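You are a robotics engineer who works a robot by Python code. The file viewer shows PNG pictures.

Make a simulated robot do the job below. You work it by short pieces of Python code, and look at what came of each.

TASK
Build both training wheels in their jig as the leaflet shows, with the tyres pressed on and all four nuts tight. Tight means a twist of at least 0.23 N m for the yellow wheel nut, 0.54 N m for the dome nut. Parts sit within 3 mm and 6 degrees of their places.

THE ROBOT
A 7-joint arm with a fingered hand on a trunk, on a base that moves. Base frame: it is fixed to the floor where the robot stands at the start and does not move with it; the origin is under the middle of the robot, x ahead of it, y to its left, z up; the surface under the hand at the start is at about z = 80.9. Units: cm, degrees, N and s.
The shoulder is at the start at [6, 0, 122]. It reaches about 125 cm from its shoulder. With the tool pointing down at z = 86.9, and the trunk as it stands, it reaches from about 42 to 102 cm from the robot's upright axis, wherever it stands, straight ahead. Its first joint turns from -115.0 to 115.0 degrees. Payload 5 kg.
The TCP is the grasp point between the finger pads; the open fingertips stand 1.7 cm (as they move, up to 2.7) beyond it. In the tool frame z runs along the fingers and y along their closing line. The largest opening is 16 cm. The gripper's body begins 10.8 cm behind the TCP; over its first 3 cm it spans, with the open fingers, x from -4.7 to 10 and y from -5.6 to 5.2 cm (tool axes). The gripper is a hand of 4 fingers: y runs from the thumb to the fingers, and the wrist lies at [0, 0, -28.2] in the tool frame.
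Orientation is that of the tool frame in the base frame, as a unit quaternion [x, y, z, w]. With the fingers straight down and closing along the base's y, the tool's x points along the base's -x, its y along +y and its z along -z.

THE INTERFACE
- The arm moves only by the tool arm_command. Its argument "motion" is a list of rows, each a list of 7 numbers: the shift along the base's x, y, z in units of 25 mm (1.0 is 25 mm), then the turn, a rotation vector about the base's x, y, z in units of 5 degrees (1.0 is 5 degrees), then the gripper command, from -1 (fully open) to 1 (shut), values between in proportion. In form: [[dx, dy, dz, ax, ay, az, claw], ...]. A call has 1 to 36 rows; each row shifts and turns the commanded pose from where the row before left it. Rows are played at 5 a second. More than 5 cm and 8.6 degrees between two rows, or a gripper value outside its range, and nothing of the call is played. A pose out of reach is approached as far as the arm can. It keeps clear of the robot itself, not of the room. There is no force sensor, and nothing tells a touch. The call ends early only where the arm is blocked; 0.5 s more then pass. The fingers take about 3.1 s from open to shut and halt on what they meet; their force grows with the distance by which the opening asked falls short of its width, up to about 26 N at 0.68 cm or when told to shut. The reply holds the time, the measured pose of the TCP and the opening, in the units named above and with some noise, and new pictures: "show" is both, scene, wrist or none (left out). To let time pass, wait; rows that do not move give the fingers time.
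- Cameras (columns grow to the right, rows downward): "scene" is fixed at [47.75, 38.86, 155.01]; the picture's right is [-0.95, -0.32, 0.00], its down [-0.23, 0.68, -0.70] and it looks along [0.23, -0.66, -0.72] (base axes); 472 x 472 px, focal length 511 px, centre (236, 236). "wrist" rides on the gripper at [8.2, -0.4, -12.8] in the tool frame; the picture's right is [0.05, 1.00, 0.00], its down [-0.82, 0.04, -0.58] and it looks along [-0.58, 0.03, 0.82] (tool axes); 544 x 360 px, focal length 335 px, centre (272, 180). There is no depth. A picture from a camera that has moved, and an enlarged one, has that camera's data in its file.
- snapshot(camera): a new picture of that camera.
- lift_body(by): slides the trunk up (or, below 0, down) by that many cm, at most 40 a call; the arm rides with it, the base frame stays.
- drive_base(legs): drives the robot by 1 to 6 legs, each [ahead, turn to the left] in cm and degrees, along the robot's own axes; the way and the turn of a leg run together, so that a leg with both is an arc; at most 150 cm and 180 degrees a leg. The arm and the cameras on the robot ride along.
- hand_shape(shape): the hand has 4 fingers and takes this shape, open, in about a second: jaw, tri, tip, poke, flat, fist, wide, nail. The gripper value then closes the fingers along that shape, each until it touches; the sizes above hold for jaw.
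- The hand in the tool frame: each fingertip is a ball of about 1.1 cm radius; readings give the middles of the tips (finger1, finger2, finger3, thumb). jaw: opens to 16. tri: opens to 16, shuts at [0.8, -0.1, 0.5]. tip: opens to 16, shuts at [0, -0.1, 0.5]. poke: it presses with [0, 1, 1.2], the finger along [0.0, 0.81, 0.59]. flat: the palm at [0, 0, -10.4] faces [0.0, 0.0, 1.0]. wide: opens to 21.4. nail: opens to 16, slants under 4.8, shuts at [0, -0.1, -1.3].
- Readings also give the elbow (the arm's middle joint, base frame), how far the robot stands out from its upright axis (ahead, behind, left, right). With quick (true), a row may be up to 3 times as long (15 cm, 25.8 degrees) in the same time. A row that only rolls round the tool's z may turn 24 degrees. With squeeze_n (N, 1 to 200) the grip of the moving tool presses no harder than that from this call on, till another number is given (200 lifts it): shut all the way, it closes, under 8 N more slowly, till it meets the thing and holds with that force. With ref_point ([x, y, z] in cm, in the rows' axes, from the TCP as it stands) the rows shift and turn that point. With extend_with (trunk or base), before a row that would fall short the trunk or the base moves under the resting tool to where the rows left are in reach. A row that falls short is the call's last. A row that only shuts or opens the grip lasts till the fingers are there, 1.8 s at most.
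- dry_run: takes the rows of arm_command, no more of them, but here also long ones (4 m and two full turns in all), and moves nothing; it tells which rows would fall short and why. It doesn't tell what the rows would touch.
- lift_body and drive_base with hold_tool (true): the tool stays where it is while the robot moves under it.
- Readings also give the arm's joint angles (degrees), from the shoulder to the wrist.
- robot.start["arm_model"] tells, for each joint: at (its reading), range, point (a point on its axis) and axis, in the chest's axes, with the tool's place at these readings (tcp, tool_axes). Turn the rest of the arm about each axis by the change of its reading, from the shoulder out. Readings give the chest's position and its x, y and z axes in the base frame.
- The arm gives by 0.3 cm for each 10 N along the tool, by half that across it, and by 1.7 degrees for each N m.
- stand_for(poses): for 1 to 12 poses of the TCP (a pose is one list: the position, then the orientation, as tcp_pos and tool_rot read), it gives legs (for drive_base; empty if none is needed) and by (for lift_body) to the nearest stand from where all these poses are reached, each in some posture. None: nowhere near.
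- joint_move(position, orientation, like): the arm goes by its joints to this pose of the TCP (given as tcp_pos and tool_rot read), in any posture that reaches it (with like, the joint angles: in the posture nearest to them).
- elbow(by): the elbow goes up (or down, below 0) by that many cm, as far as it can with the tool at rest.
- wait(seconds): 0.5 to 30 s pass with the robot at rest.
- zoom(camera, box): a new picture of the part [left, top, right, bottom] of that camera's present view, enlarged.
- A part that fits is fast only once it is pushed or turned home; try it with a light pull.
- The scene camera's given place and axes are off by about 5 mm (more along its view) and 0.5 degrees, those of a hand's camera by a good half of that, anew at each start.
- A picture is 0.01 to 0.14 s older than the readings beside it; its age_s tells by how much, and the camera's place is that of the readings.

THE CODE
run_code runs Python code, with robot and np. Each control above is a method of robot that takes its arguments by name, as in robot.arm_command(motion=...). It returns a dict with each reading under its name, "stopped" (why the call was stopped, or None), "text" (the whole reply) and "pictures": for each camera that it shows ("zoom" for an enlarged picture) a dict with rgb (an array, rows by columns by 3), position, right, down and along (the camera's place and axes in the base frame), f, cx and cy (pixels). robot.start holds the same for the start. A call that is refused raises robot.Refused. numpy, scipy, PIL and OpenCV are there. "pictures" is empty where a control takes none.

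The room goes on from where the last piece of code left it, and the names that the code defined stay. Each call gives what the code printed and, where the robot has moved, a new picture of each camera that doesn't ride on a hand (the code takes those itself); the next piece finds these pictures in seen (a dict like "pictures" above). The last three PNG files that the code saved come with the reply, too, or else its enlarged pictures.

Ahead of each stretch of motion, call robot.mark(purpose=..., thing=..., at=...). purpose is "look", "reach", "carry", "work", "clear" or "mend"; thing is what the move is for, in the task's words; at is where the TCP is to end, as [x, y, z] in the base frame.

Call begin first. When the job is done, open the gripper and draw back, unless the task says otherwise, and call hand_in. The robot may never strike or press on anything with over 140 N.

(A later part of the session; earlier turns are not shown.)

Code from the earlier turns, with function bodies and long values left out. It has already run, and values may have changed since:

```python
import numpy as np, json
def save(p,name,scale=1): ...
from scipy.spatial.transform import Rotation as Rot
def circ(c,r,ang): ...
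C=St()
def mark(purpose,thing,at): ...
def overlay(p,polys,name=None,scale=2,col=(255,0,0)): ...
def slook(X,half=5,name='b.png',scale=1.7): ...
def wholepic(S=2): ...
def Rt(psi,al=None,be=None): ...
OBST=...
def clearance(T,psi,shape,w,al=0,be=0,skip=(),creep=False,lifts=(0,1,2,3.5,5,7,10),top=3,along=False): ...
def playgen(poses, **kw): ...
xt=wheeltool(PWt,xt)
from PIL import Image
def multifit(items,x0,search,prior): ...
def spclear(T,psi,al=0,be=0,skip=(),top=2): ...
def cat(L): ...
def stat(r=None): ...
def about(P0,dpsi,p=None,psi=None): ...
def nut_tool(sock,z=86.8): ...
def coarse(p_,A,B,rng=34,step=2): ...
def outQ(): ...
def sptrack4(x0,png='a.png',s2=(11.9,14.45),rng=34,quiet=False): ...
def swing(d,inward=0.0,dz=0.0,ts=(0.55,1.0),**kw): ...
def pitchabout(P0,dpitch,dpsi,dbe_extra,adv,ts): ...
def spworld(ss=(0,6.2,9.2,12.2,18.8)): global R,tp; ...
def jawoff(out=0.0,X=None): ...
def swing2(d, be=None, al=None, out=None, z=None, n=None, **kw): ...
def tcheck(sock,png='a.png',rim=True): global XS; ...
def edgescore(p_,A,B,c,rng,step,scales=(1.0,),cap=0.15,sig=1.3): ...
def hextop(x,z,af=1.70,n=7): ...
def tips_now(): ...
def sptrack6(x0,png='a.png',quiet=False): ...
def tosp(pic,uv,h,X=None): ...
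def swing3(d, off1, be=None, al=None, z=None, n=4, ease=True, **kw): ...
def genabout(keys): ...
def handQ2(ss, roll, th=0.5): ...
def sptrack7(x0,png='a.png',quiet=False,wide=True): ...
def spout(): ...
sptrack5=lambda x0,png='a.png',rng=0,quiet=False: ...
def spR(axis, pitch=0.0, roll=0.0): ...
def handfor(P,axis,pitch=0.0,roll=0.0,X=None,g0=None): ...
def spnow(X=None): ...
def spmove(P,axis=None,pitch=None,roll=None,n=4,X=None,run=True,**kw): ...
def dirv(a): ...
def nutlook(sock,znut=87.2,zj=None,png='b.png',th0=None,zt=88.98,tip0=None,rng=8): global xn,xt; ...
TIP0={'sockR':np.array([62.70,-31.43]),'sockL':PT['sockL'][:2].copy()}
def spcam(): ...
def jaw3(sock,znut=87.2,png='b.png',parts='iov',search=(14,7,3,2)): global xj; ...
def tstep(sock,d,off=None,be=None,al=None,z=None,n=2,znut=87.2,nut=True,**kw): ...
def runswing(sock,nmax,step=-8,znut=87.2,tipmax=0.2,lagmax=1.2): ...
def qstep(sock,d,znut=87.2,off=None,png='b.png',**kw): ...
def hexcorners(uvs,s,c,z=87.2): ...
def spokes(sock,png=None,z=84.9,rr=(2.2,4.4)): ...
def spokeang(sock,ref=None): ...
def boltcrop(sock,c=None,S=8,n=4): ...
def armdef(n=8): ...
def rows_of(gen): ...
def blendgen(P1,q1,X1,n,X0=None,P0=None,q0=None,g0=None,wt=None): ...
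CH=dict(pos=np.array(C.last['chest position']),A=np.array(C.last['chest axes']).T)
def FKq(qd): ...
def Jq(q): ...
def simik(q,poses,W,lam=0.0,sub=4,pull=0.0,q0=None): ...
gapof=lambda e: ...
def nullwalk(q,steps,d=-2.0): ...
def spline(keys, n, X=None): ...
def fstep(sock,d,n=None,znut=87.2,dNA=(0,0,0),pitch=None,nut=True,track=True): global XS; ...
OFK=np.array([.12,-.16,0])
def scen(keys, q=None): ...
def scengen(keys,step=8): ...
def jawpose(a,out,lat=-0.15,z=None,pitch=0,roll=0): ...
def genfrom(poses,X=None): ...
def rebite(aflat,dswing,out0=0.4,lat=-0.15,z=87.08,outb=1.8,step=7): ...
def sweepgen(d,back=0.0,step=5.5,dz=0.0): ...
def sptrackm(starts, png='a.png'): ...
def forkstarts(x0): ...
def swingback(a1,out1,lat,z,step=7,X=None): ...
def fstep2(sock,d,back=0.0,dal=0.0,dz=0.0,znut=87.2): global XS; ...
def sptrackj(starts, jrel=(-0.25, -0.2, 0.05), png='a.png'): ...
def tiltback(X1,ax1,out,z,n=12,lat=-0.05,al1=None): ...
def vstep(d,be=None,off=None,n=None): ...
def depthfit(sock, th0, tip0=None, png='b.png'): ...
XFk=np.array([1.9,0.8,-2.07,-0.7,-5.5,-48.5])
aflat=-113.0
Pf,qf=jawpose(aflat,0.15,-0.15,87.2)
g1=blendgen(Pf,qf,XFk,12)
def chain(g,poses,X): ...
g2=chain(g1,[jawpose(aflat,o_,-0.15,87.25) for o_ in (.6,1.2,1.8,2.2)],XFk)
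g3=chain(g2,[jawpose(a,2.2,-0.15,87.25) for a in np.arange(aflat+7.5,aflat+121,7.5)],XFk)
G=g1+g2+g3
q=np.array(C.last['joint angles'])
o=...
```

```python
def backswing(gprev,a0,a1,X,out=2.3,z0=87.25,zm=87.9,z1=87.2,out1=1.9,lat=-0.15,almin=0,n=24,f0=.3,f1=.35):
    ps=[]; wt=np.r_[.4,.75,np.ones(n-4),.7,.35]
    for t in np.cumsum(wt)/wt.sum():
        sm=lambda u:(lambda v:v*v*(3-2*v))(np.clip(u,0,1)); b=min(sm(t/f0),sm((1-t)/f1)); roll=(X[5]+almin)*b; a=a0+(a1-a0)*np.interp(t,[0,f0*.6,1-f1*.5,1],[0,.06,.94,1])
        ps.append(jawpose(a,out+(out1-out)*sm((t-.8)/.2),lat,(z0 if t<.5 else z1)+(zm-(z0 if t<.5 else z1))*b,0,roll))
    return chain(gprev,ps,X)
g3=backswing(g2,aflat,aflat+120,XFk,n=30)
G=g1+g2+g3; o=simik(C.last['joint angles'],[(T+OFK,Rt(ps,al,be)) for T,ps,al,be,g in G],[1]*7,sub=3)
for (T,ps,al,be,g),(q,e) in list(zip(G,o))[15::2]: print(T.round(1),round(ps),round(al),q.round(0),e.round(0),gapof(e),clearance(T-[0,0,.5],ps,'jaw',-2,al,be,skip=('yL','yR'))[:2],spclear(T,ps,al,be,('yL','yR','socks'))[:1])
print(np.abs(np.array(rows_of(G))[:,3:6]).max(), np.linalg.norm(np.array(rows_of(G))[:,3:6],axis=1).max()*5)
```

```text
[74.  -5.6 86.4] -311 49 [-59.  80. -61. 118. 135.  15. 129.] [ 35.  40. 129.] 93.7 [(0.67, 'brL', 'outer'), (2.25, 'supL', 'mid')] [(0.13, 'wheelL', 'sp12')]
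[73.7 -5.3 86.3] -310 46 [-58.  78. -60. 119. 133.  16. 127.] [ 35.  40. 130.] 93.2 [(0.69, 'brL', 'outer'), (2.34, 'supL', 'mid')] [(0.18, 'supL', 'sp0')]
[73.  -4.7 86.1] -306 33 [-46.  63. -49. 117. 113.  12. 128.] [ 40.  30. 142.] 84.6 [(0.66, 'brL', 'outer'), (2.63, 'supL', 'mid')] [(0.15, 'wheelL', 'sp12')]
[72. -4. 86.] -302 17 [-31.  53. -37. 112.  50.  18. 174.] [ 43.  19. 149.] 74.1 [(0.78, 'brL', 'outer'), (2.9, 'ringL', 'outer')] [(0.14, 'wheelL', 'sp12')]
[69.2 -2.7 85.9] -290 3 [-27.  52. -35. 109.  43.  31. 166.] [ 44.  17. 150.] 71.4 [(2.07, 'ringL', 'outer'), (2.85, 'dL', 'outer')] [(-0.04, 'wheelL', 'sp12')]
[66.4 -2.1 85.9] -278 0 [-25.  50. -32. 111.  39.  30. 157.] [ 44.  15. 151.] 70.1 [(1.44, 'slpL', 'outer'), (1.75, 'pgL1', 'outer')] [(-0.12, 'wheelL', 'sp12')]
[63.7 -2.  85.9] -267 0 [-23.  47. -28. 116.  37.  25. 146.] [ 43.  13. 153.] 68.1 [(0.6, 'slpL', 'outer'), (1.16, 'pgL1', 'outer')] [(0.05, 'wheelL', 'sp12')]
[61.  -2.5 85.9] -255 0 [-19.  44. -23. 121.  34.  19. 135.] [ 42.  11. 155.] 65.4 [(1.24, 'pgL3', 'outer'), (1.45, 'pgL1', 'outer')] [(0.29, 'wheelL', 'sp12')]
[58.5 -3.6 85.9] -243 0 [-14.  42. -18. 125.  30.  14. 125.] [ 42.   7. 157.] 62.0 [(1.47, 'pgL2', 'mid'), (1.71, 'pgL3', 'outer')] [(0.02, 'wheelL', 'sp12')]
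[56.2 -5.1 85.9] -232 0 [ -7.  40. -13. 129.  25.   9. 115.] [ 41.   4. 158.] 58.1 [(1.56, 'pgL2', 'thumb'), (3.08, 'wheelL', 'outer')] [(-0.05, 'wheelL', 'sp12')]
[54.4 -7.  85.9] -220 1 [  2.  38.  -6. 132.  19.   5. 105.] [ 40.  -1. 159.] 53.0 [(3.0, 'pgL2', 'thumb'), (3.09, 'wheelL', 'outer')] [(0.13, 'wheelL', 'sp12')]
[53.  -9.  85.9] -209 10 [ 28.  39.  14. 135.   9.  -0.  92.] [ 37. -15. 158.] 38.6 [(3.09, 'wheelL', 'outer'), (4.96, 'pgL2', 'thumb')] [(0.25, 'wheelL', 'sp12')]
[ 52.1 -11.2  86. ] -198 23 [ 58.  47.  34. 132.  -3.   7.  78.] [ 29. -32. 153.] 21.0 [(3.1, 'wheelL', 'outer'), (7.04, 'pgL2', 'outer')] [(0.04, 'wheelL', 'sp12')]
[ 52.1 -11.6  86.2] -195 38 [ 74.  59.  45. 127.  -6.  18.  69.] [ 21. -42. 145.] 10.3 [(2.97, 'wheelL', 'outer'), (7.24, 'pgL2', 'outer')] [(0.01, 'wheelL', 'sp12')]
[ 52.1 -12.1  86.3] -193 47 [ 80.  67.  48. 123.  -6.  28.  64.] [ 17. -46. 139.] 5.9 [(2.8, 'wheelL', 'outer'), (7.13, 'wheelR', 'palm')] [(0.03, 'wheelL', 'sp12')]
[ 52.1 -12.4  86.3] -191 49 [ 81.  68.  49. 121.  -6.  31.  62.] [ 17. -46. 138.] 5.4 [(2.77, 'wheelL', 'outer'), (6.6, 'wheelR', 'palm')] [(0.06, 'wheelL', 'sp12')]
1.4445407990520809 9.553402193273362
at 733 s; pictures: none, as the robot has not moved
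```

```python
r=playgen(g1[:6]); stat()
o=simik(r['joint angles'],[(T+OFK,Rt(ps,al,be)) for T,ps,al,be,g in g1[6:]+g2],[1]*7,sub=3); print(o[-1][0].round(0),o[-1][1].round(0)); print(robot.dry_run(motion=rows_of(g1[6:]+g2))['text'])
if o[-1][1][2]>120:
    r=playgen(g1[6:]); stat(); print(r['fingertips'])
    XS=sptrackj([XFk,XFk+[0,.15,-.25,-1,-1,-3],XFk+[0,.3,-.5,-2,-2,-6]],jrel=(-.15,-.15,.2)); print(spnow()); nutlook('sockL',th0=-204,tip0=TIP0['sockL']+[.1,-.08],rng=10)
```

```text
t=734.3 cmd=[72.896 -7.154 85.723] psi=-311.0 err=[-0.056 -0.166  0.147] dpsi=0.53 tilt=[-16.48 -17.22] w=0.0 j=[-36.9, 58.7, -46.1, 114.5, 86.1, 17.6, 150.8] 
  elbow [43.05, 24.29, 145.58] wall gap 78.9 chest [0.12, 0.04, 122.05] out [77.1, 31.0, 35.0, 35.0]
[-59.  80. -61. 118. 135.  15. 129.] [ 35.  41. 129.]
every row is in reach
fingertips at the last pose, as now bent (base frame): [[72.2, -8.3, 86.3], [73.8, -5.8, 84.7], [76.3, -3.9, 86.1], [74.2, -6.0, 86.5]]
t=736.0 cmd=[73.195 -7.529 86.331] psi=-311.5 err=[ 0.035 -0.191  0.199] dpsi=0.11 tilt=[-30.72 -30.15] w=0.0 j=[-59.2, 82.6, -62.9, 120.2, 135.1, 19.1, 129.4] 
  elbow [34.78, 40.97, 126.59] wall gap 94.2 chest [0.14, 0.0, 122.1] out [77.1, 31.0, 50.1, 35.0]
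[[2.95, 0.03, 0.48], [0.03, 1.29, 1.19], [-2.96, -0.15, 0.47], [-0.02, -0.2, 0.25]]
spanner [  1.784   0.835  -2.133  -0.242  -7.542 -51.388] rms 0.2 jaw [11.244  0.553 -0.575] score 0.88
(array([ 64.969, -15.215,  86.907]), array([-111.771,   -1.693,   -2.817]))
  tip [ 65.176 -15.683] nut [  65.143  -15.624 -201.046] 0.16 | jaw axis -111.8 nut flats -111.0
at 737 s; pictures: scene, a.png, b.png
```

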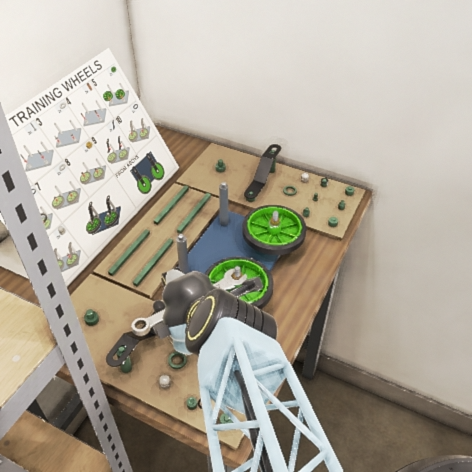

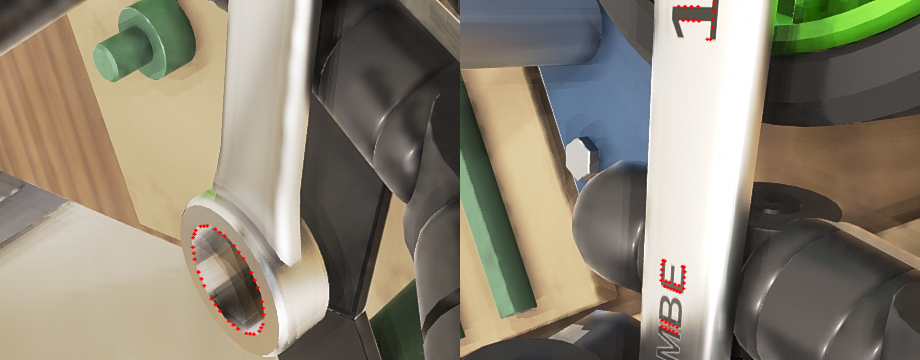

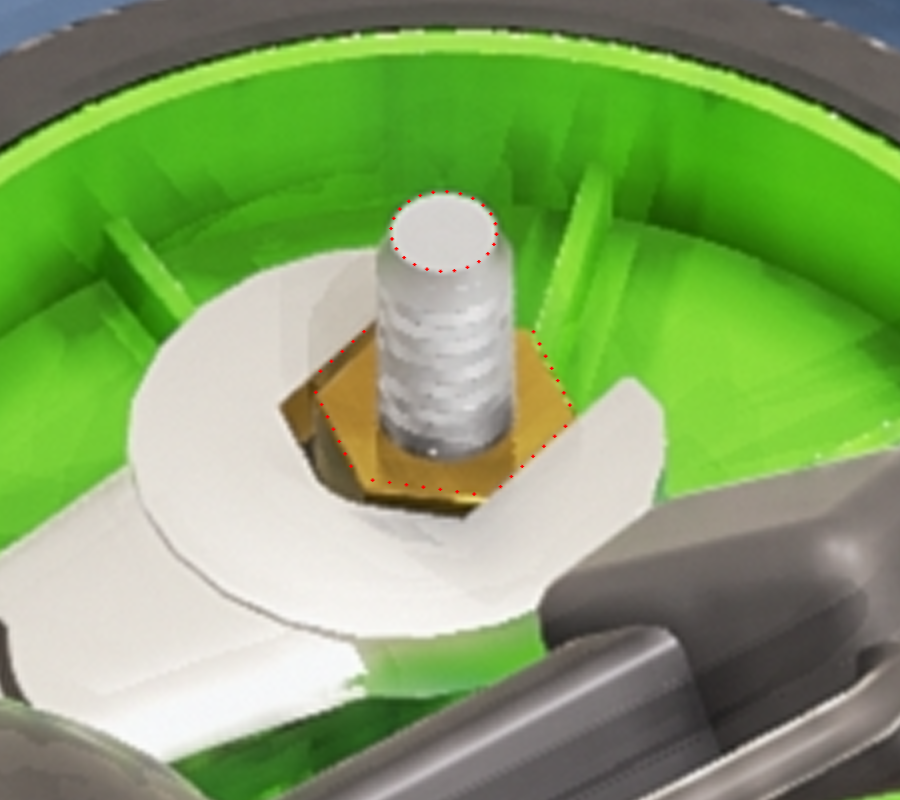

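```python
import inspect
pw=wholepic(2); save(pw,'a.png')
p=slook([64.95,-15.46,86.5],12,'b.png',1.7)
p=slook([64.95,-15.46,87.2],4,'c.png',1.7)
```

```text
at 740 s; pictures: a.png, b.png, c.png
```

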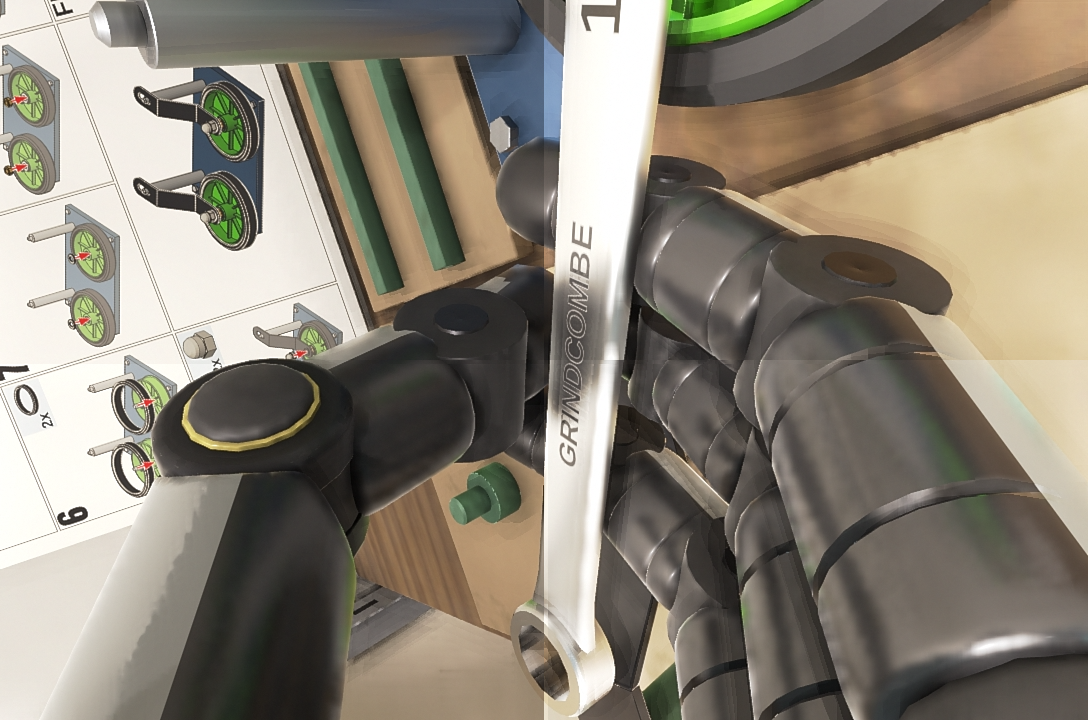

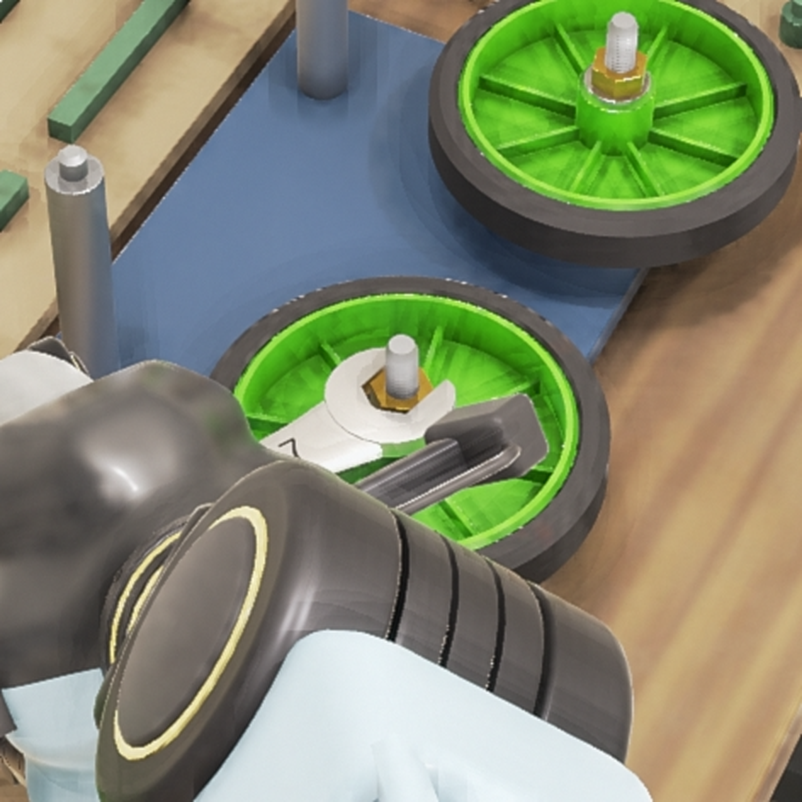

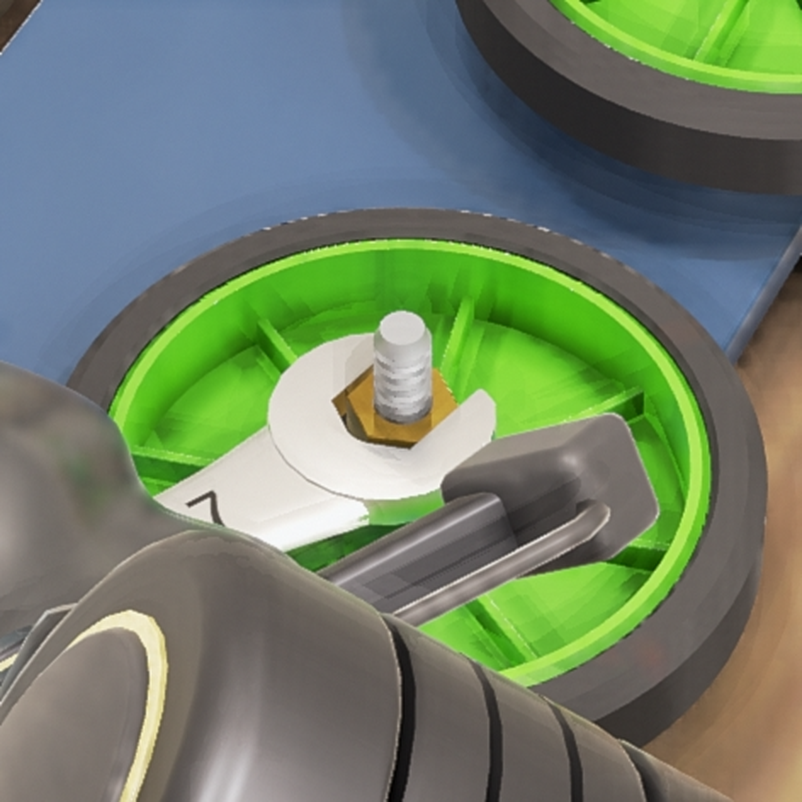

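```python
XS=sptrackj([XS]+forkstarts(XS[0])[:6]); print(spnow(), spcam())
P,q=jawpose(-111.8,0.25,lat=-0.12,z=87.2)
gen=spmove(P,*q,n=4,run=False)
for T,ps,al,be,g in gen[-1:]: print(T,ps,al,be,clearance(T-[0,0,.5],ps,'jaw',-2,al,be,skip=('yL','yR'),lifts=(0,)),spclear(T,ps,al,be,skip=('yL','yR'),top=4))
print(list(OBST))
```

```text
spanner [  1.809   0.836  -2.162  -0.037  -7.199 -50.349] rms 0.11 jaw [11.28   0.582 -0.665] score 0.86
(array([ 64.882, -15.18 ,  86.946]), array([-112.163,   -1.619,   -1.763])) (array([ 65.008, -15.339,  87.11 ]), array([-111.989,   -1.666,   -1.855]))
[73.105 -7.484 86.331] -310.52436230020254 50.453931744393536 5.207317915163422 [(0.91, 'wheelL', 'outer'), (1.58, 'brL', 'outer'), (1.89, 'supL', 'outer')] [(0.3, 'brL', 'sp0'), (0.35, 'wheelL', 'sp12'), (2.09, 'supL', 'sp0'), (3.4, 'socks', 'sp11')]
['ringR', 'ringL', 'dR', 'dL', 'yL', 'yR', 'kR', 'kL', 'pegkL', 'brR', 'brL', 'supR', 'supL', 'wheelL', 'wheelR', 'socks', 'posts', 'plate', 'wall', 'upright', 'board', 'pgR1', 'pgL1', 'pgL2', 'pgL3', 'pgL4', 'slpL', 'slpR', 'pgR2', 'pgR3']
at 743 s; pictures: a.png
```

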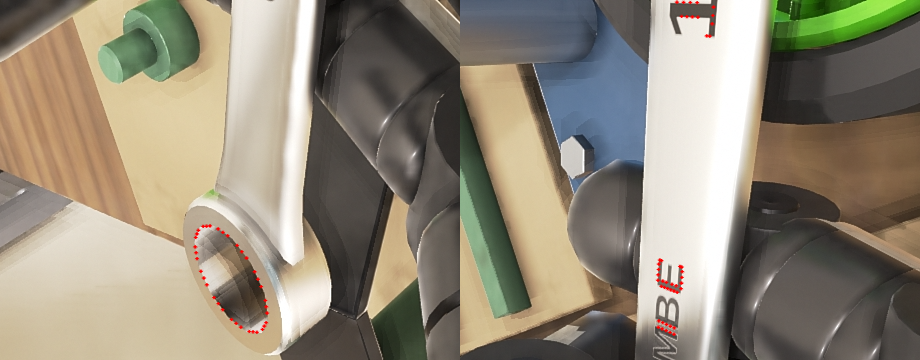

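```python
P,q=jawpose(-112.0,0.3,lat=-0.16,z=87.2,pitch=-0.8,roll=0.8)
mark('work','yellow wheel nut',C.p)
spmove(P,*q,n=4)
XS=sptrackj([XS],jrel=(-0.3,-0.16,0.15),png=None); print(spnow(), spcam())
nutlook('sockL',87.1,tip0=(65.08,-15.6),png='b.png'); print(TIP0); r=jaw3('sockL',87.1,png='c.png')
```

```text
t=744.3 cmd=[73.13  -7.45  86.514] psi=-311.2 err=[ 0.1   -0.16   0.146] dpsi=-0.03 tilt=[-32.16 -31.16] w=0.0 j=[-61.2, 85.1, -63.7, 120.4, 137.5, 18.2, 129.7] 
spanner [  1.9     0.871  -2.149  -0.457  -7.106 -54.349] rms 0.26 jaw [11.37   0.569 -0.651] score 0.58
(array([ 64.767, -15.17 ,  87.207]), array([-111.811,   -0.417,   -3.251])) (array([ 64.844, -15.419,  87.453]), array([-111.753,   -0.404,   -3.292]))
  tip [ 64.987 -15.545] nut [  65.013  -15.58  -202.517] 0.22 | jaw axis -111.8 nut flats -112.5
{'sockR': array([ 62.7 , -31.43]), 'sockL': array([ 64.984, -15.541])}
  cam jaw [ 64.84 -15.43  87.45] [-111.7   -0.4   -3.3] scene jaw [  64.821  -15.081 -113.655] 0.47 | nut in jaw frame (along, left) [0.38  0.376] angle 1.1
at 745 s; pictures: scene, b.png, c.png
```

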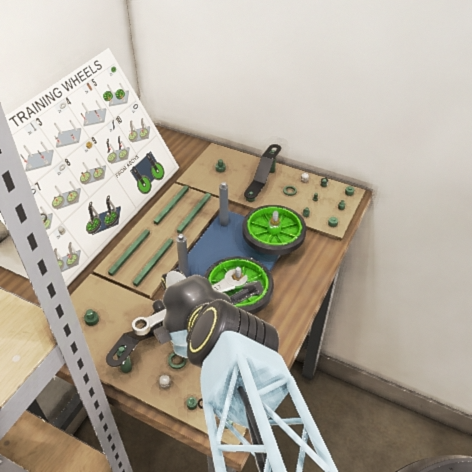

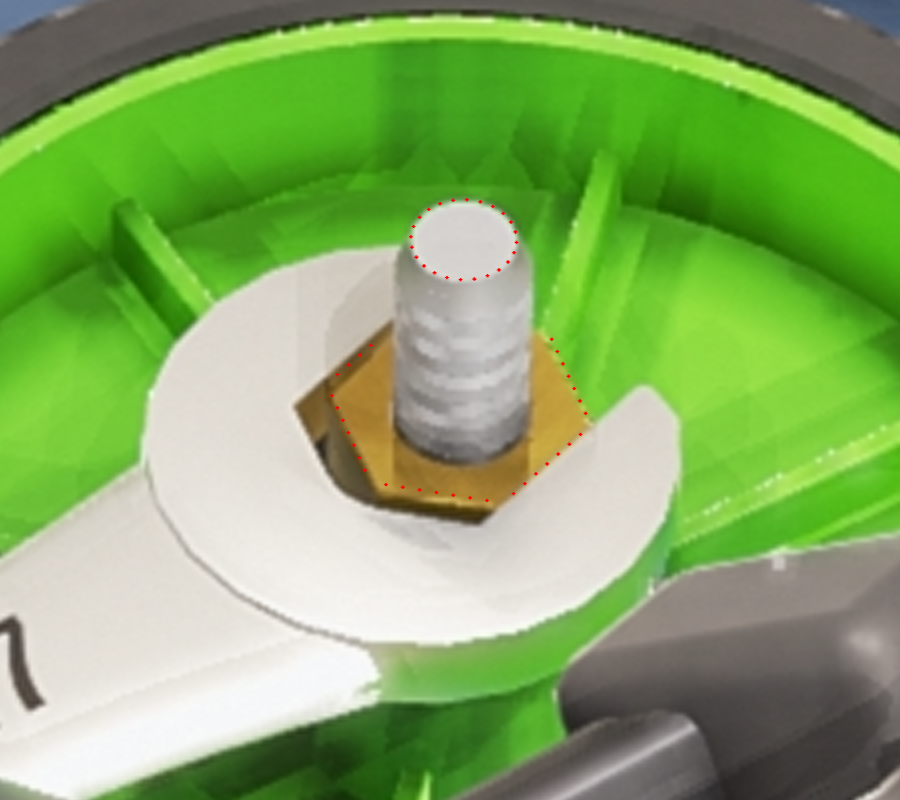

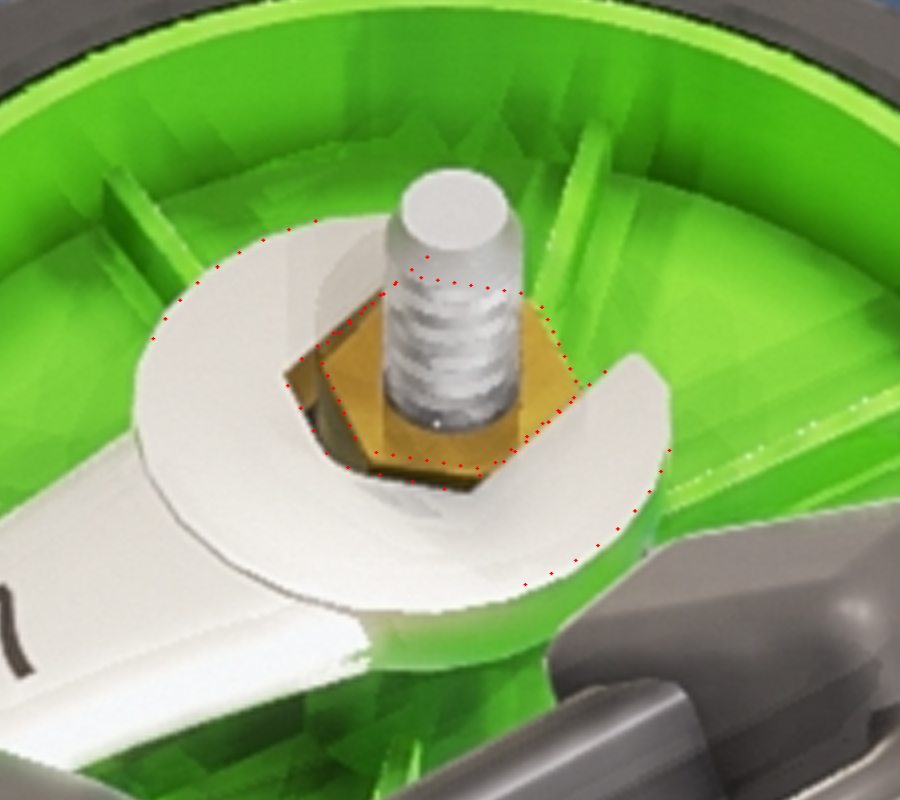

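```python
XS[5]=-52.5; P0,q0=spnow(); print(P0,q0)
keys=[(P0,q0)]
for o_,dz in ((0.6,0.03),(1.2,0.1),(1.9,0.3)):
    keys.append((P0-o_*dirv(-112.2)+[0,0,dz],q0))
gen=spline(keys,7)
for T,ps,al,be,g in gen[-3:]: print(T.round(2),round(ps,1),round(al,1),round(be,1),clearance(T-[0,0,.5],ps,'jaw',-2,al,be,skip=('yL','yR'),lifts=(0,)),spclear(T,ps,al,be,skip=('yL','yR'),top=3))
playgen(gen)
XS=sptrackm([XS,XS+[0.3,0,0,0,0,0],XS+[0.6,0,0,0,0,0],XS+[1.0,0,0,0,0,0]],png='a.png'); print(spnow(), spcam())
nutlook('sockL',87.1,png='b.png',th0=-202.5)
```

```text
[ 64.767 -15.17   87.22 ] [-111.811   -0.417   -1.402]
[73.7  -6.06 86.71] -311.2 51.2 4.2 [(1.19, 'brL', 'outer'), (2.38, 'wheelL', 'outer'), (2.59, 'supL', 'mid')] [(-0.25, 'wheelL', 'sp12'), (0.66, 'brL', 'sp0'), (0.75, 'supL', 'sp0')]
[73.79 -5.84 86.77] -311.2 51.2 4.2 [(1.07, 'brL', 'outer'), (2.61, 'wheelL', 'outer'), (2.66, 'supL', 'mid')] [(-0.1, 'wheelL', 'sp12'), (0.6, 'supL', 'sp0'), (0.72, 'brL', 'sp0')]
[73.82 -5.76 86.79] -311.2 51.2 4.2 [(1.02, 'brL', 'outer'), (2.68, 'supL', 'mid'), (2.69, 'wheelL', 'outer')] [(-0.03, 'wheelL', 'sp12'), (0.57, 'supL', 'sp0'), (0.74, 'brL', 'sp1')]
t=748.6 cmd=[73.819 -5.761 86.792] psi=-311.2 err=[-0.089 -0.229  0.188] dpsi=-0.03 tilt=[-32.16 -31.16] w=0.0 j=[-61.4, 83.0, -62.5, 119.2, 136.1, 15.1, 130.2] 
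spanner [  1.996   0.919  -2.179  -1.617  -5.866 -53.46 ] rms 0.16 jaw [11.488  0.42  -0.89 ] score 0.77
(array([ 65.319, -13.492,  87.759]), array([-112.051,    1.259,   -2.491])) (array([ 65.419, -13.571,  88.08 ]), array([-112.068,    1.337,   -2.542]))
  tip [ 64.976 -15.542] nut [  64.942  -15.503 -198.517] 0.1 | jaw axis -112.1 nut flats -108.5
at 749 s; pictures: scene, a.png, b.png
```

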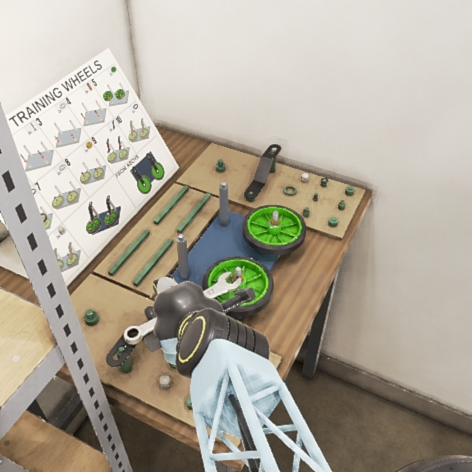

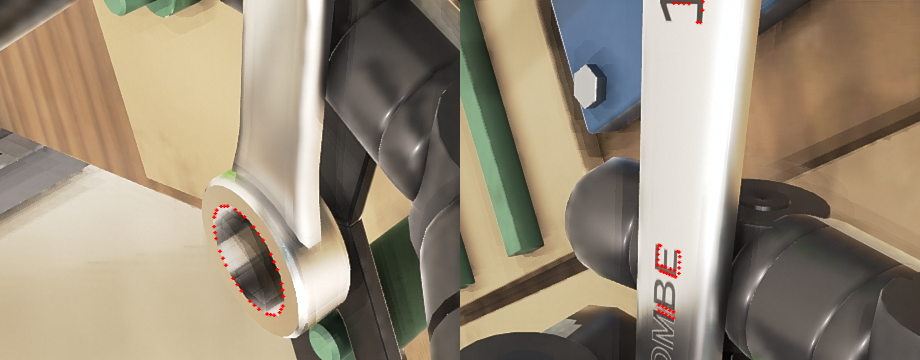

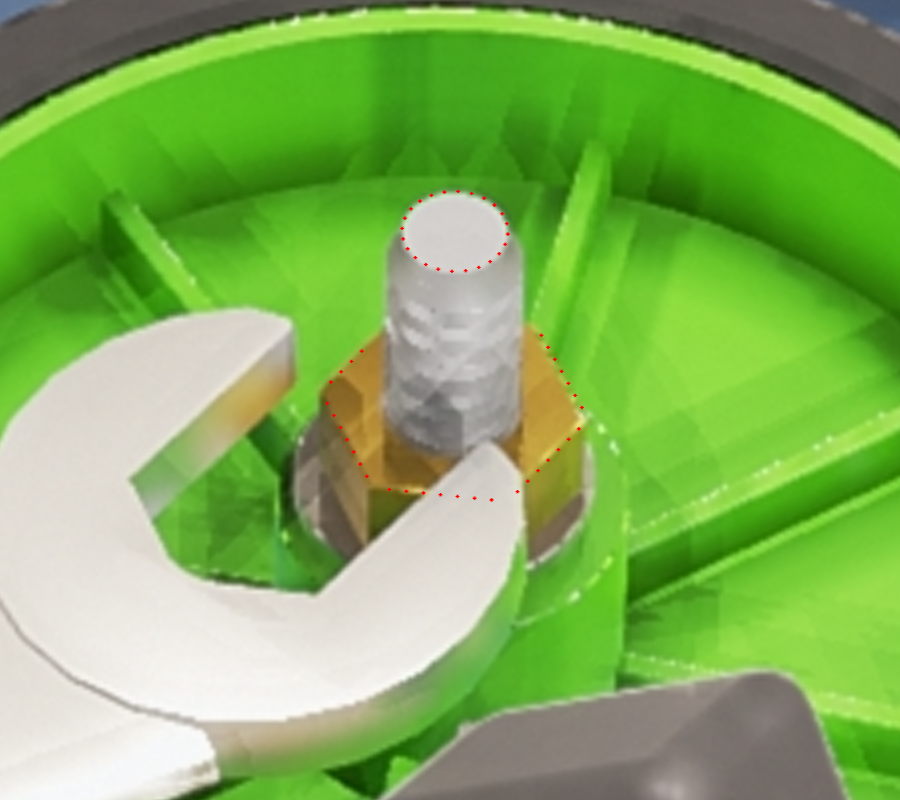

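```python
print(C.last['joint angles'],C.last['elbow'],C.last['chest position'],CH['pos'])
X=XS.copy(); X[5]=-52.5; P0,q0=spnow(X)
g0=[(C.p,C.psi,C.al,C.be,C.g)]
gen=backswing(g0,-112.0,11.5,X,out=2.3,z0=87.8,zm=88.0,z1=87.2,out1=1.9,n=28)
q=np.array(C.last['joint angles']); res=simik(q,[(T+OFK,Rt(ps,al,be)) for T,ps,al,be,g in gen],[1]*7)
for (T,ps,al,be,g),(qq,e) in zip(gen,res): print(T.round(1),round(ps),round(al),round(be,1),qq.round(0),e.round(0),gapof(e),clearance(T-[0,0,.5],ps,'jaw',-2,al,be,skip=('yL','yR'),lifts=(0,),top=1),spclear(T,ps,al,be,skip=('yL','yR','wheelL'),top=1))
```

```text
[-61.4, 83.0, -62.5, 119.2, 136.1, 15.1, 130.2] [33.05, 41.85, 126.2] [0.13, 0.01, 122.1] [  0.1   -0.06 121.98]
[74.  -5.4 87.1] -311 52 2.7 [-63.  85. -64. 120. 138.  17. 130.] [ 32.  43. 125.] 95.4 [(0.97, 'brL', 'outer')] [(0.6, 'supL', 'sp0')]
[73.7 -5.2 87. ] -310 50 2.9 [-62.  83. -63. 120. 136.  19. 129.] [ 33.  42. 126.] 94.9 [(1.04, 'brL', 'outer')] [(0.63, 'supL', 'sp0')]
[73.4 -4.9 86.8] -308 43 3.5 [-57.  76. -61. 120. 128.  19. 128.] [ 36.  39. 132.] 92.5 [(1.06, 'brL', 'outer')] [(0.71, 'supL', 'sp0')]
[72.9 -4.6 86.6] -306 34 4.2 [-49.  65. -53. 118. 112.  16. 131.] [ 39.  33. 141.] 86.6 [(0.91, 'brL', 'outer')] [(0.94, 'supL', 'sp0')]
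[72.4 -4.2 86.3] -304 24 4.8 [-41.  59. -47. 115.  77.  17. 155.] [ 41.  27. 145.] 80.9 [(0.69, 'brL', 'outer')] [(1.18, 'supL', 'sp0')]
[71.4 -3.6 86.1] -299 15 5.3 [-39.  59. -49. 112.  69.  29. 158.] [ 42.  26. 145.] 80.1 [(1.39, 'brL', 'outer')] [(1.65, 'brL', 'sp0')]
[69.8 -2.9 86. ] -293 7 5.7 [-37.  59. -49. 110.  63.  37. 155.] [ 43.  24. 145.] 79.0 [(2.13, 'ringL', 'outer')] [(3.58, 'brL', 'sp0')]
[68.2 -2.4 86. ] -286 1 5.8 [-37.  59. -48. 109.  59.  41. 151.] [ 44.  24. 145.] 78.4 [(2.07, 'ringL', 'outer')] [(4.26, 'socks', 'sp12')]
[66.7 -2.1 85.9] -279 0 5.9 [-36.  58. -47. 111.  58.  39. 144.] [ 43.  23. 146.] 78.0 [(1.66, 'slpL', 'outer')] [(4.27, 'socks', 'sp12')]
[65.2 -1.9 85.9] -273 0 5.9 [-36.  55. -45. 114.  58.  36. 137.] [ 43.  23. 148.] 77.2 [(0.6, 'slpL', 'outer')] [(4.27, 'socks', 'sp12')]
[63.6 -2.  85.9] -267 0 5.9 [-35.  53. -43. 116.  58.  33. 130.] [ 42.  22. 149.] 76.2 [(0.57, 'slpL', 'outer')] [(4.27, 'socks', 'sp12')]
[62.1 -2.2 85.9] -260 0 5.9 [-34.  51. -41. 119.  58.  30. 122.] [ 42.  20. 151.] 74.8 [(1.19, 'pgL1', 'outer')] [(4.27, 'socks', 'sp12')]
[60.7 -2.6 85.9] -254 0 5.9 [-32.  49. -38. 122.  58.  26. 114.] [ 41.  19. 152.] 73.1 [(1.06, 'pgL3', 'outer')] [(4.27, 'socks', 'sp12')]
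[59.3 -3.1 85.9] -247 0 5.9 [-29.  47. -35. 124.  58.  23. 105.] [ 41.  17. 153.] 71.0 [(1.12, 'pgL3', 'outer')] [(4.27, 'socks', 'sp12')]
[57.9 -3.8 85.9] -241 0 5.9 [-25.  45. -31. 126.  59.  19.  97.] [ 41.  14. 155.] 68.5 [(1.46, 'pgL2', 'mid')] [(4.27, 'socks', 'sp12')]
[56.7 -4.7 85.9] -234 0 5.9 [-21.  43. -27. 128.  59.  16.  88.] [ 41.  11. 156.] 65.6 [(1.48, 'pgL2', 'mid')] [(4.27, 'socks', 'sp12')]
[55.5 -5.7 85.9] -228 0 5.9 [-15.  41. -23. 130.  58.  12.  79.] [ 41.   8. 157.] 62.4 [(1.86, 'pgL2', 'thumb')] [(4.27, 'socks', 'sp12')]
[54.5 -6.8 85.9] -222 0 5.9 [ -9.  40. -18. 132.  57.   9.  71.] [ 41.   4. 158.] 59.0 [(2.8, 'pgL2', 'thumb')] [(4.27, 'socks', 'sp12')]
[53.6 -7.9 85.9] -215 2 5.8 [  3.  38.  -7. 133.  56.   4.  61.] [ 40.  -2. 159.] 52.0 [(3.14, 'wheelL', 'outer')] [(4.23, 'socks', 'sp12')]
[52.9 -9.1 85.9] -209 7 5.6 [ 23.  38.   9. 135.  52.   0.  51.] [ 38. -13. 159.] 41.7 [(3.15, 'wheelL', 'outer')] [(4.15, 'socks', 'sp12')]
[ 52.4 -10.2  86. ] -203 14 5.3 [ 39.  41.  20. 135.  45.   2.  44.] [ 35. -21. 157.] 32.4 [(3.16, 'wheelL', 'outer')] [(4.04, 'socks', 'sp12')]
[ 51.9 -11.4  86. ] -197 22 4.9 [ 50.  44.  25. 132.  39.   9.  37.] [ 32. -28. 155.] 25.9 [(3.17, 'wheelL', 'outer')] [(3.9, 'socks', 'sp12')]
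[ 51.8 -12.1  86.1] -194 31 4.4 [ 57.  47.  27. 129.  36.  19.  32.] [ 30. -32. 153.] 21.4 [(3.14, 'wheelL', 'outer')] [(3.76, 'socks', 'sp12')]
[ 51.8 -12.3  86.3] -192 39 3.8 [ 61.  51.  28. 125.  35.  27.  29.] [ 28. -35. 150.] 18.0 [(3.06, 'wheelL', 'outer')] [(3.62, 'socks', 'sp12')]
[ 51.9 -12.5  86.4] -191 46 3.3 [ 63.  55.  28. 122.  33.  34.  28.] [ 27. -37. 148.] 15.6 [(2.97, 'wheelL', 'outer')] [(3.51, 'socks', 'sp12')]
[ 51.9 -12.8  86.5] -190 51 2.8 [ 64.  57.  28. 119.  32.  40.  27.] [ 27. -39. 146.] 14.3 [(2.88, 'wheelL', 'outer')] [(3.43, 'socks', 'sp12')]
[ 51.9 -13.   86.5] -189 52 2.7 [ 64.  58.  27. 118.  31.  42.  27.] [ 27. -39. 145.] 14.0 [(2.85, 'wheelL', 'outer')] [(3.4, 'socks', 'sp12')]
[ 51.9 -13.1  86.5] -188 53 2.6 [ 64.  58.  27. 117.  31.  43.  27.] [ 28. -39. 145.] 14.0 [(2.84, 'wheelL', 'outer')] [(3.39, 'socks', 'sp12')]
at 749 s; pictures: none, as the robot has not moved
```

```python
gen=backswing(g0,-112.0,11.5,X,out=2.3,z0=87.8,zm=88.25,z1=87.25,out1=2.0,n=28)
res=simik(q,[(T+OFK,Rt(ps,al,be)) for T,ps,al,be,g in gen],[1]*7)
print([gapof(e) for qq,e in res][-10:])
mark('work','yellow wheel nut',gen[-1][0])
r=playgen(gen[:22]); stat(r); print(res[21][0].round(1),r['fingertips'])
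genrest=gen[22:]
pw=wholepic(2); save(pw,'a.png')
```

```text
[52.3, 42.0, 32.6, 26.1, 21.6, 18.2, 15.8, 14.5, 14.1, 14.2]
Traceback (most recent call last):
  File "code432", line 5, in <module>
    r=playgen(gen[:22]); stat(r); print(res[21][0].round(1),r['fingertips'])
  File "code212", line 14, in playgen
    r=robot.arm_command(motion=rows,**kw); C.p,C.psi,C.al,C.be,C.g=p,a,al_,be_,g; report(r)
Refused: row 4 steps farther than a row can; nothing moved
at 749 s; pictures: scene
```

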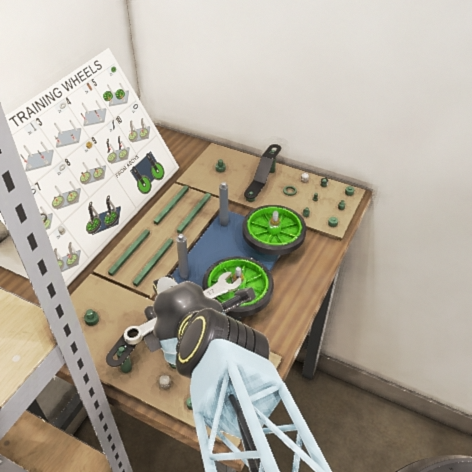

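```python
gen=backswing(g0,-112.0,11.5,X,out=2.3,z0=87.8,zm=88.25,z1=87.25,out1=2.0,n=40)
rows=np.array(rows_of(gen)); print(np.linalg.norm(rows[:,3:6],axis=1).max()*5)
res=simik(q,[(T+OFK,Rt(ps,al,be)) for T,ps,al,be,g in gen],[1]*7)
print([(k,round(gen[k][2]),gapof(res[k][1])) for k in range(24,40)])
K=31
r=playgen(gen[:K]); stat(r); print(res[K-1][0].round(1),r['fingertips'])
genrest=gen[K:]
pw=wholepic(2); save(pw,'a.png')
```

```text
7.512489029975356
[(24, 0, 62.0), (25, 0, 59.5), (26, 2, 54.9), (27, 4, 47.9), (28, 8, 40.5), (29, 13, 34.2), (30, 19, 29.4), (31, 24, 26.1), (32, 30, 23.4), (33, 36, 21.0), (34, 41, 19.0), (35, 46, 17.6), (36, 49, 16.5), (37, 52, 15.9), (38, 53, 15.8), (39, 53, 15.9)]
t=757.8 cmd=[ 52.133 -10.86   86.177] psi=-199.8 err=[-0.033 -0.19   0.083] dpsi=0.41 tilt=[ 15.64 -10.46] w=0.0 j=[-0.2, 43.1, -27.8, 133.7, 88.3, 37.0, 3.4] 
  elbow [42.65, -1.59, 155.95] wall gap 53.2 chest [0.13, 0.02, 122.02] out [59.7, 31.0, 35.0, 35.0]
[ 44.6  41.7  22.2 133.8  47.8   6.1  34.4] [[2.95, 0.03, 0.48], [0.03, 1.29, 1.19], [-2.96, -0.15, 0.47], [-0.02, -0.2, 0.25]]
at 758 s; pictures: scene, a.png
```

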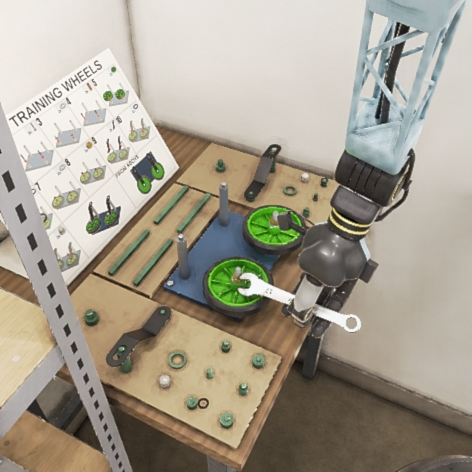

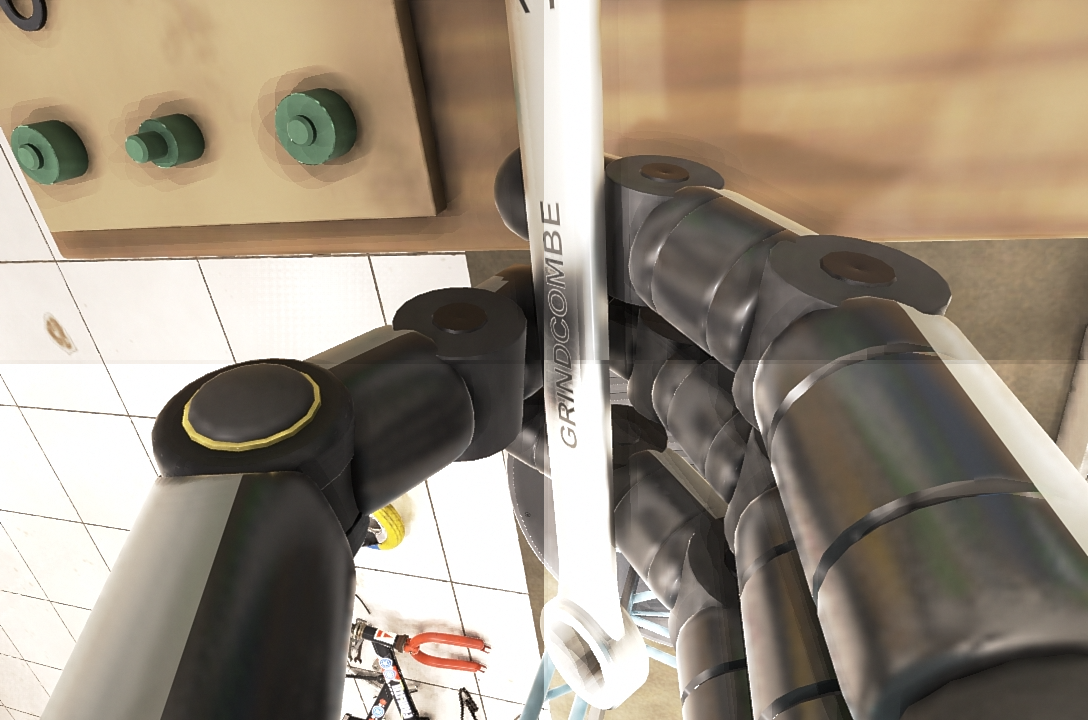

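```python
XS=sptrackm(forkstarts(1.9)+[[1.9,0.55,-2.3,0,-4,-40]],png='a.png'); print(spnow(),spcam())
q=np.array(C.last['joint angles']); res=simik(q,[(T+OFK,Rt(ps,al,be)) for T,ps,al,be,g in genrest],[1]*7)
for (T,ps,al,be,g),(qq,e) in zip(genrest,res): print(T.round(1),round(ps),round(al),round(be,1),qq.round(0),e.round(0),gapof(e))
```

```text
spanner [  2.137   0.903  -2.467  -4.501  -5.302 -48.472] rms 0.22 jaw [11.605 -0.1   -1.292] score 0.44
(array([ 62.737, -15.188,  88.451]), array([  0.621,   1.432, -30.463])) (array([ 62.712, -15.109,  88.62 ]), array([  1.085,   0.996, -30.473]))
[ 51.9 -11.7  86.2] -196 24 4.8 [  5.  45. -27. 132.  84.  44.  -0.] [ 44.  -5. 155.] 50.0
[ 51.8 -12.1  86.3] -194 30 4.5 [  9.  47. -27. 129.  81.  50.  -2.] [ 44.  -8. 153.] 47.4
[ 51.8 -12.2  86.3] -193 36 4.1 [ 12.  49. -26. 127.  78.  56.  -2.] [ 45. -10. 152.] 44.9
[ 51.8 -12.3  86.4] -192 41 3.7 [ 15.  51. -25. 125.  75.  61.  -2.] [ 45. -13. 150.] 42.8
[ 51.8 -12.5  86.5] -191 46 3.3 [ 18.  53. -24. 122.  73.  66.  -2.] [ 46. -14. 149.] 40.9
[ 51.8 -12.7  86.5] -190 49 3.0 [ 19.  55. -23. 120.  71.  69.  -2.] [ 46. -16. 148.] 39.5
[ 51.8 -12.9  86.6] -189 52 2.7 [ 21.  56. -23. 118.  70.  72.  -2.] [ 46. -17. 147.] 38.6
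[ 51.8 -13.1  86.6] -189 53 2.6 [ 21.  56. -23. 118.  69.  73.  -2.] [ 46. -17. 146.] 38.3
[ 51.8 -13.1  86.6] -188 53 2.6 [ 21.  56. -23. 117.  68.  73.  -2.] [ 46. -17. 146.] 38.3
at 758 s; pictures: a.png
```

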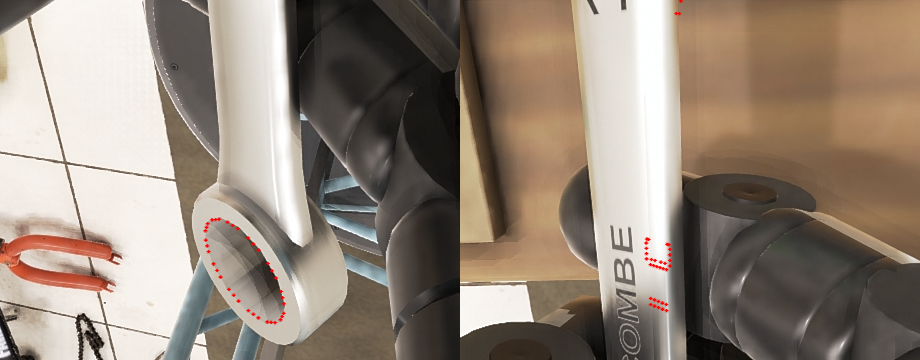

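```python
r=playgen(genrest); stat(r); print(r['fingertips'])
XS=sptrackm(forkstarts(2.1),png='a.png'); print(spnow(),spcam())
nutlook('sockL',87.1,png='b.png',th0=-198.5); r=jaw3('sockL',87.1,png='c.png')
```

```text
t=760.0 cmd=[ 51.762 -13.145  86.581] psi=-188.3 err=[-0.082 -0.075 -0.081] dpsi=0.38 tilt=[44.7  -8.76] w=0.0 j=[21.2, 56.4, -22.5, 117.3, 68.1, 72.9, -2.4] 
  elbow [46.42, -17.32, 146.37] wall gap 38.1 chest [0.1, -0.08, 121.94] out [60.0, 31.0, 35.0, 41.5]
[[2.95, 0.03, 0.48], [-0.01, 1.23, 1.0], [-2.96, -0.15, 0.47], [-0.02, -0.2, 0.25]]
spanner [  1.918   0.557  -1.588  -3.925  -6.574 -48.191] rms 0.14 jaw [11.367 -0.351 -0.204] score 0.61
(array([ 62.959, -14.956,  87.436]), array([13.462,  1.385,  4.036])) (array([ 63.033, -14.85 ,  87.52 ]), array([13.654,  1.541,  3.834]))
  tip [ 65.004 -15.547] nut [  65.02   -15.474 -197.706] 0.21 | jaw axis 13.5 nut flats -107.7
  cam jaw [ 63.03 -14.85  87.52] [13.7  1.5  3.8] scene jaw [ 63.201 -14.736  17.533] 0.17 | nut in jaw frame (along, left) [ 1.512 -1.252] angle -5.2
at 760 s; pictures: scene, a.png, b.png, c.png
```

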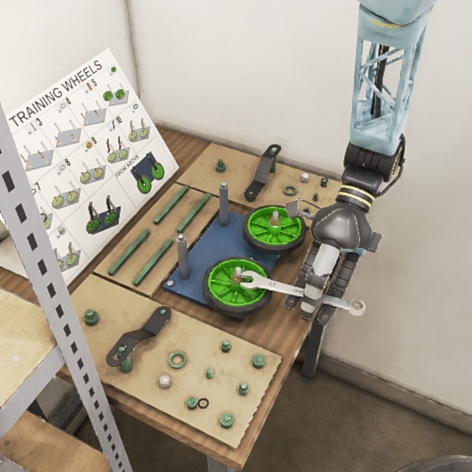

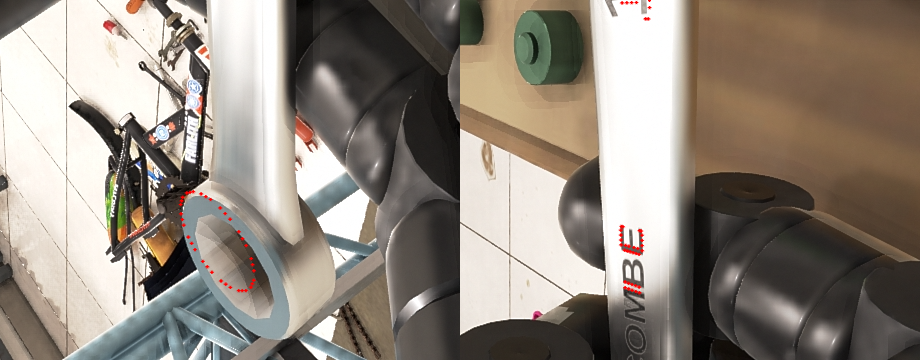

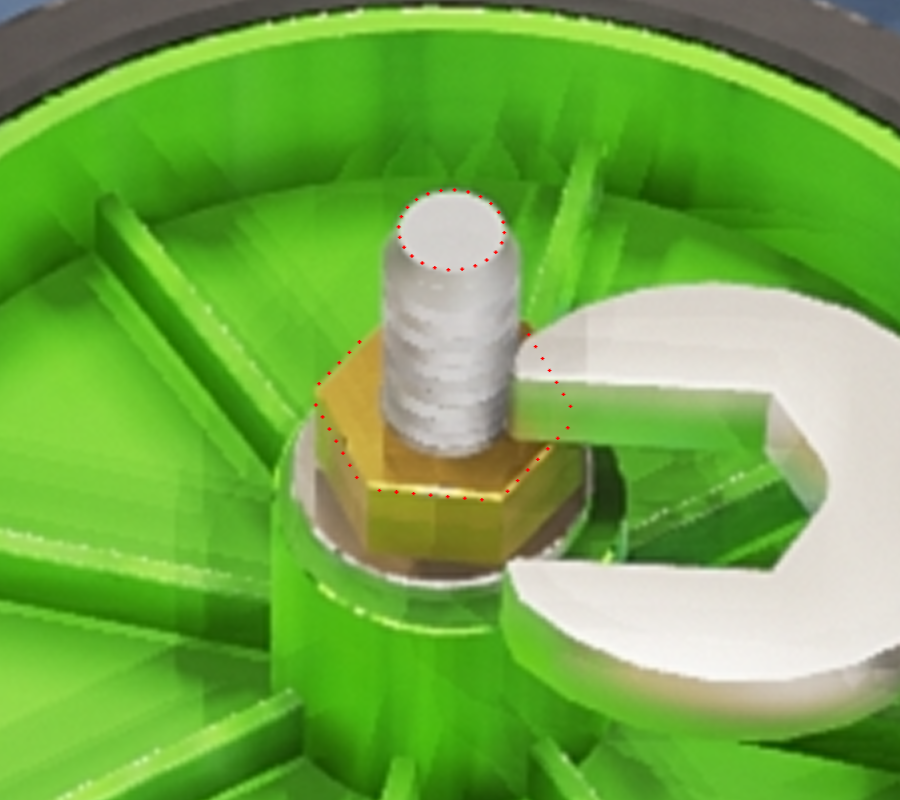

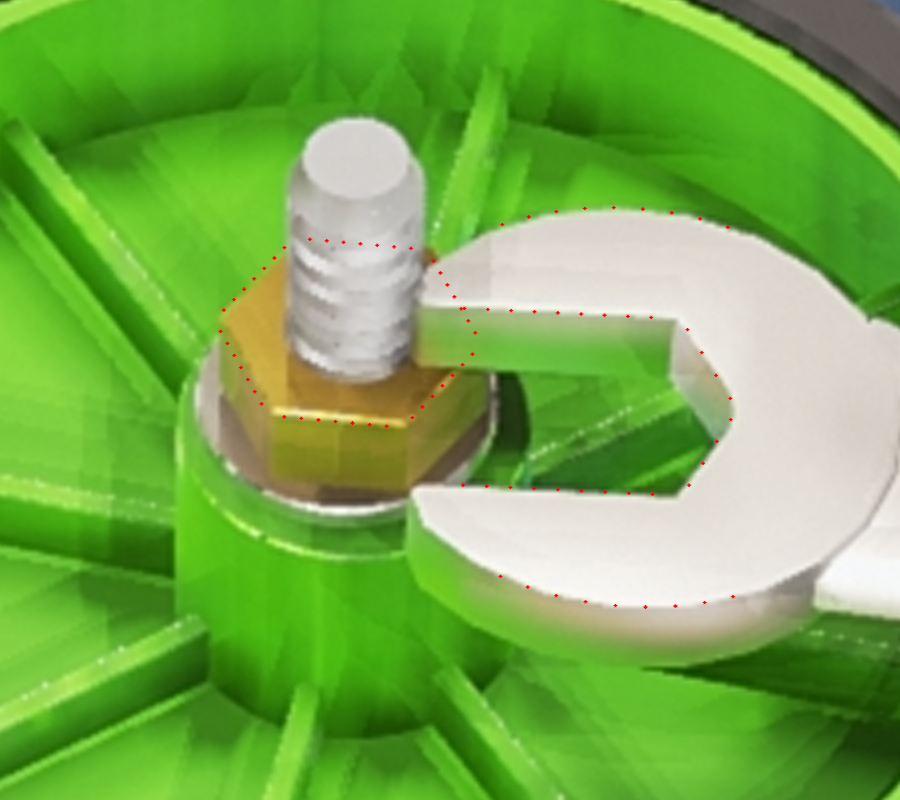

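```python
pw=wholepic(2); save(pw,'a.png')
p=slook([55,-14,87],11,'b.png',1.9)
```

```text
at 760 s; pictures: a.png, b.png
```

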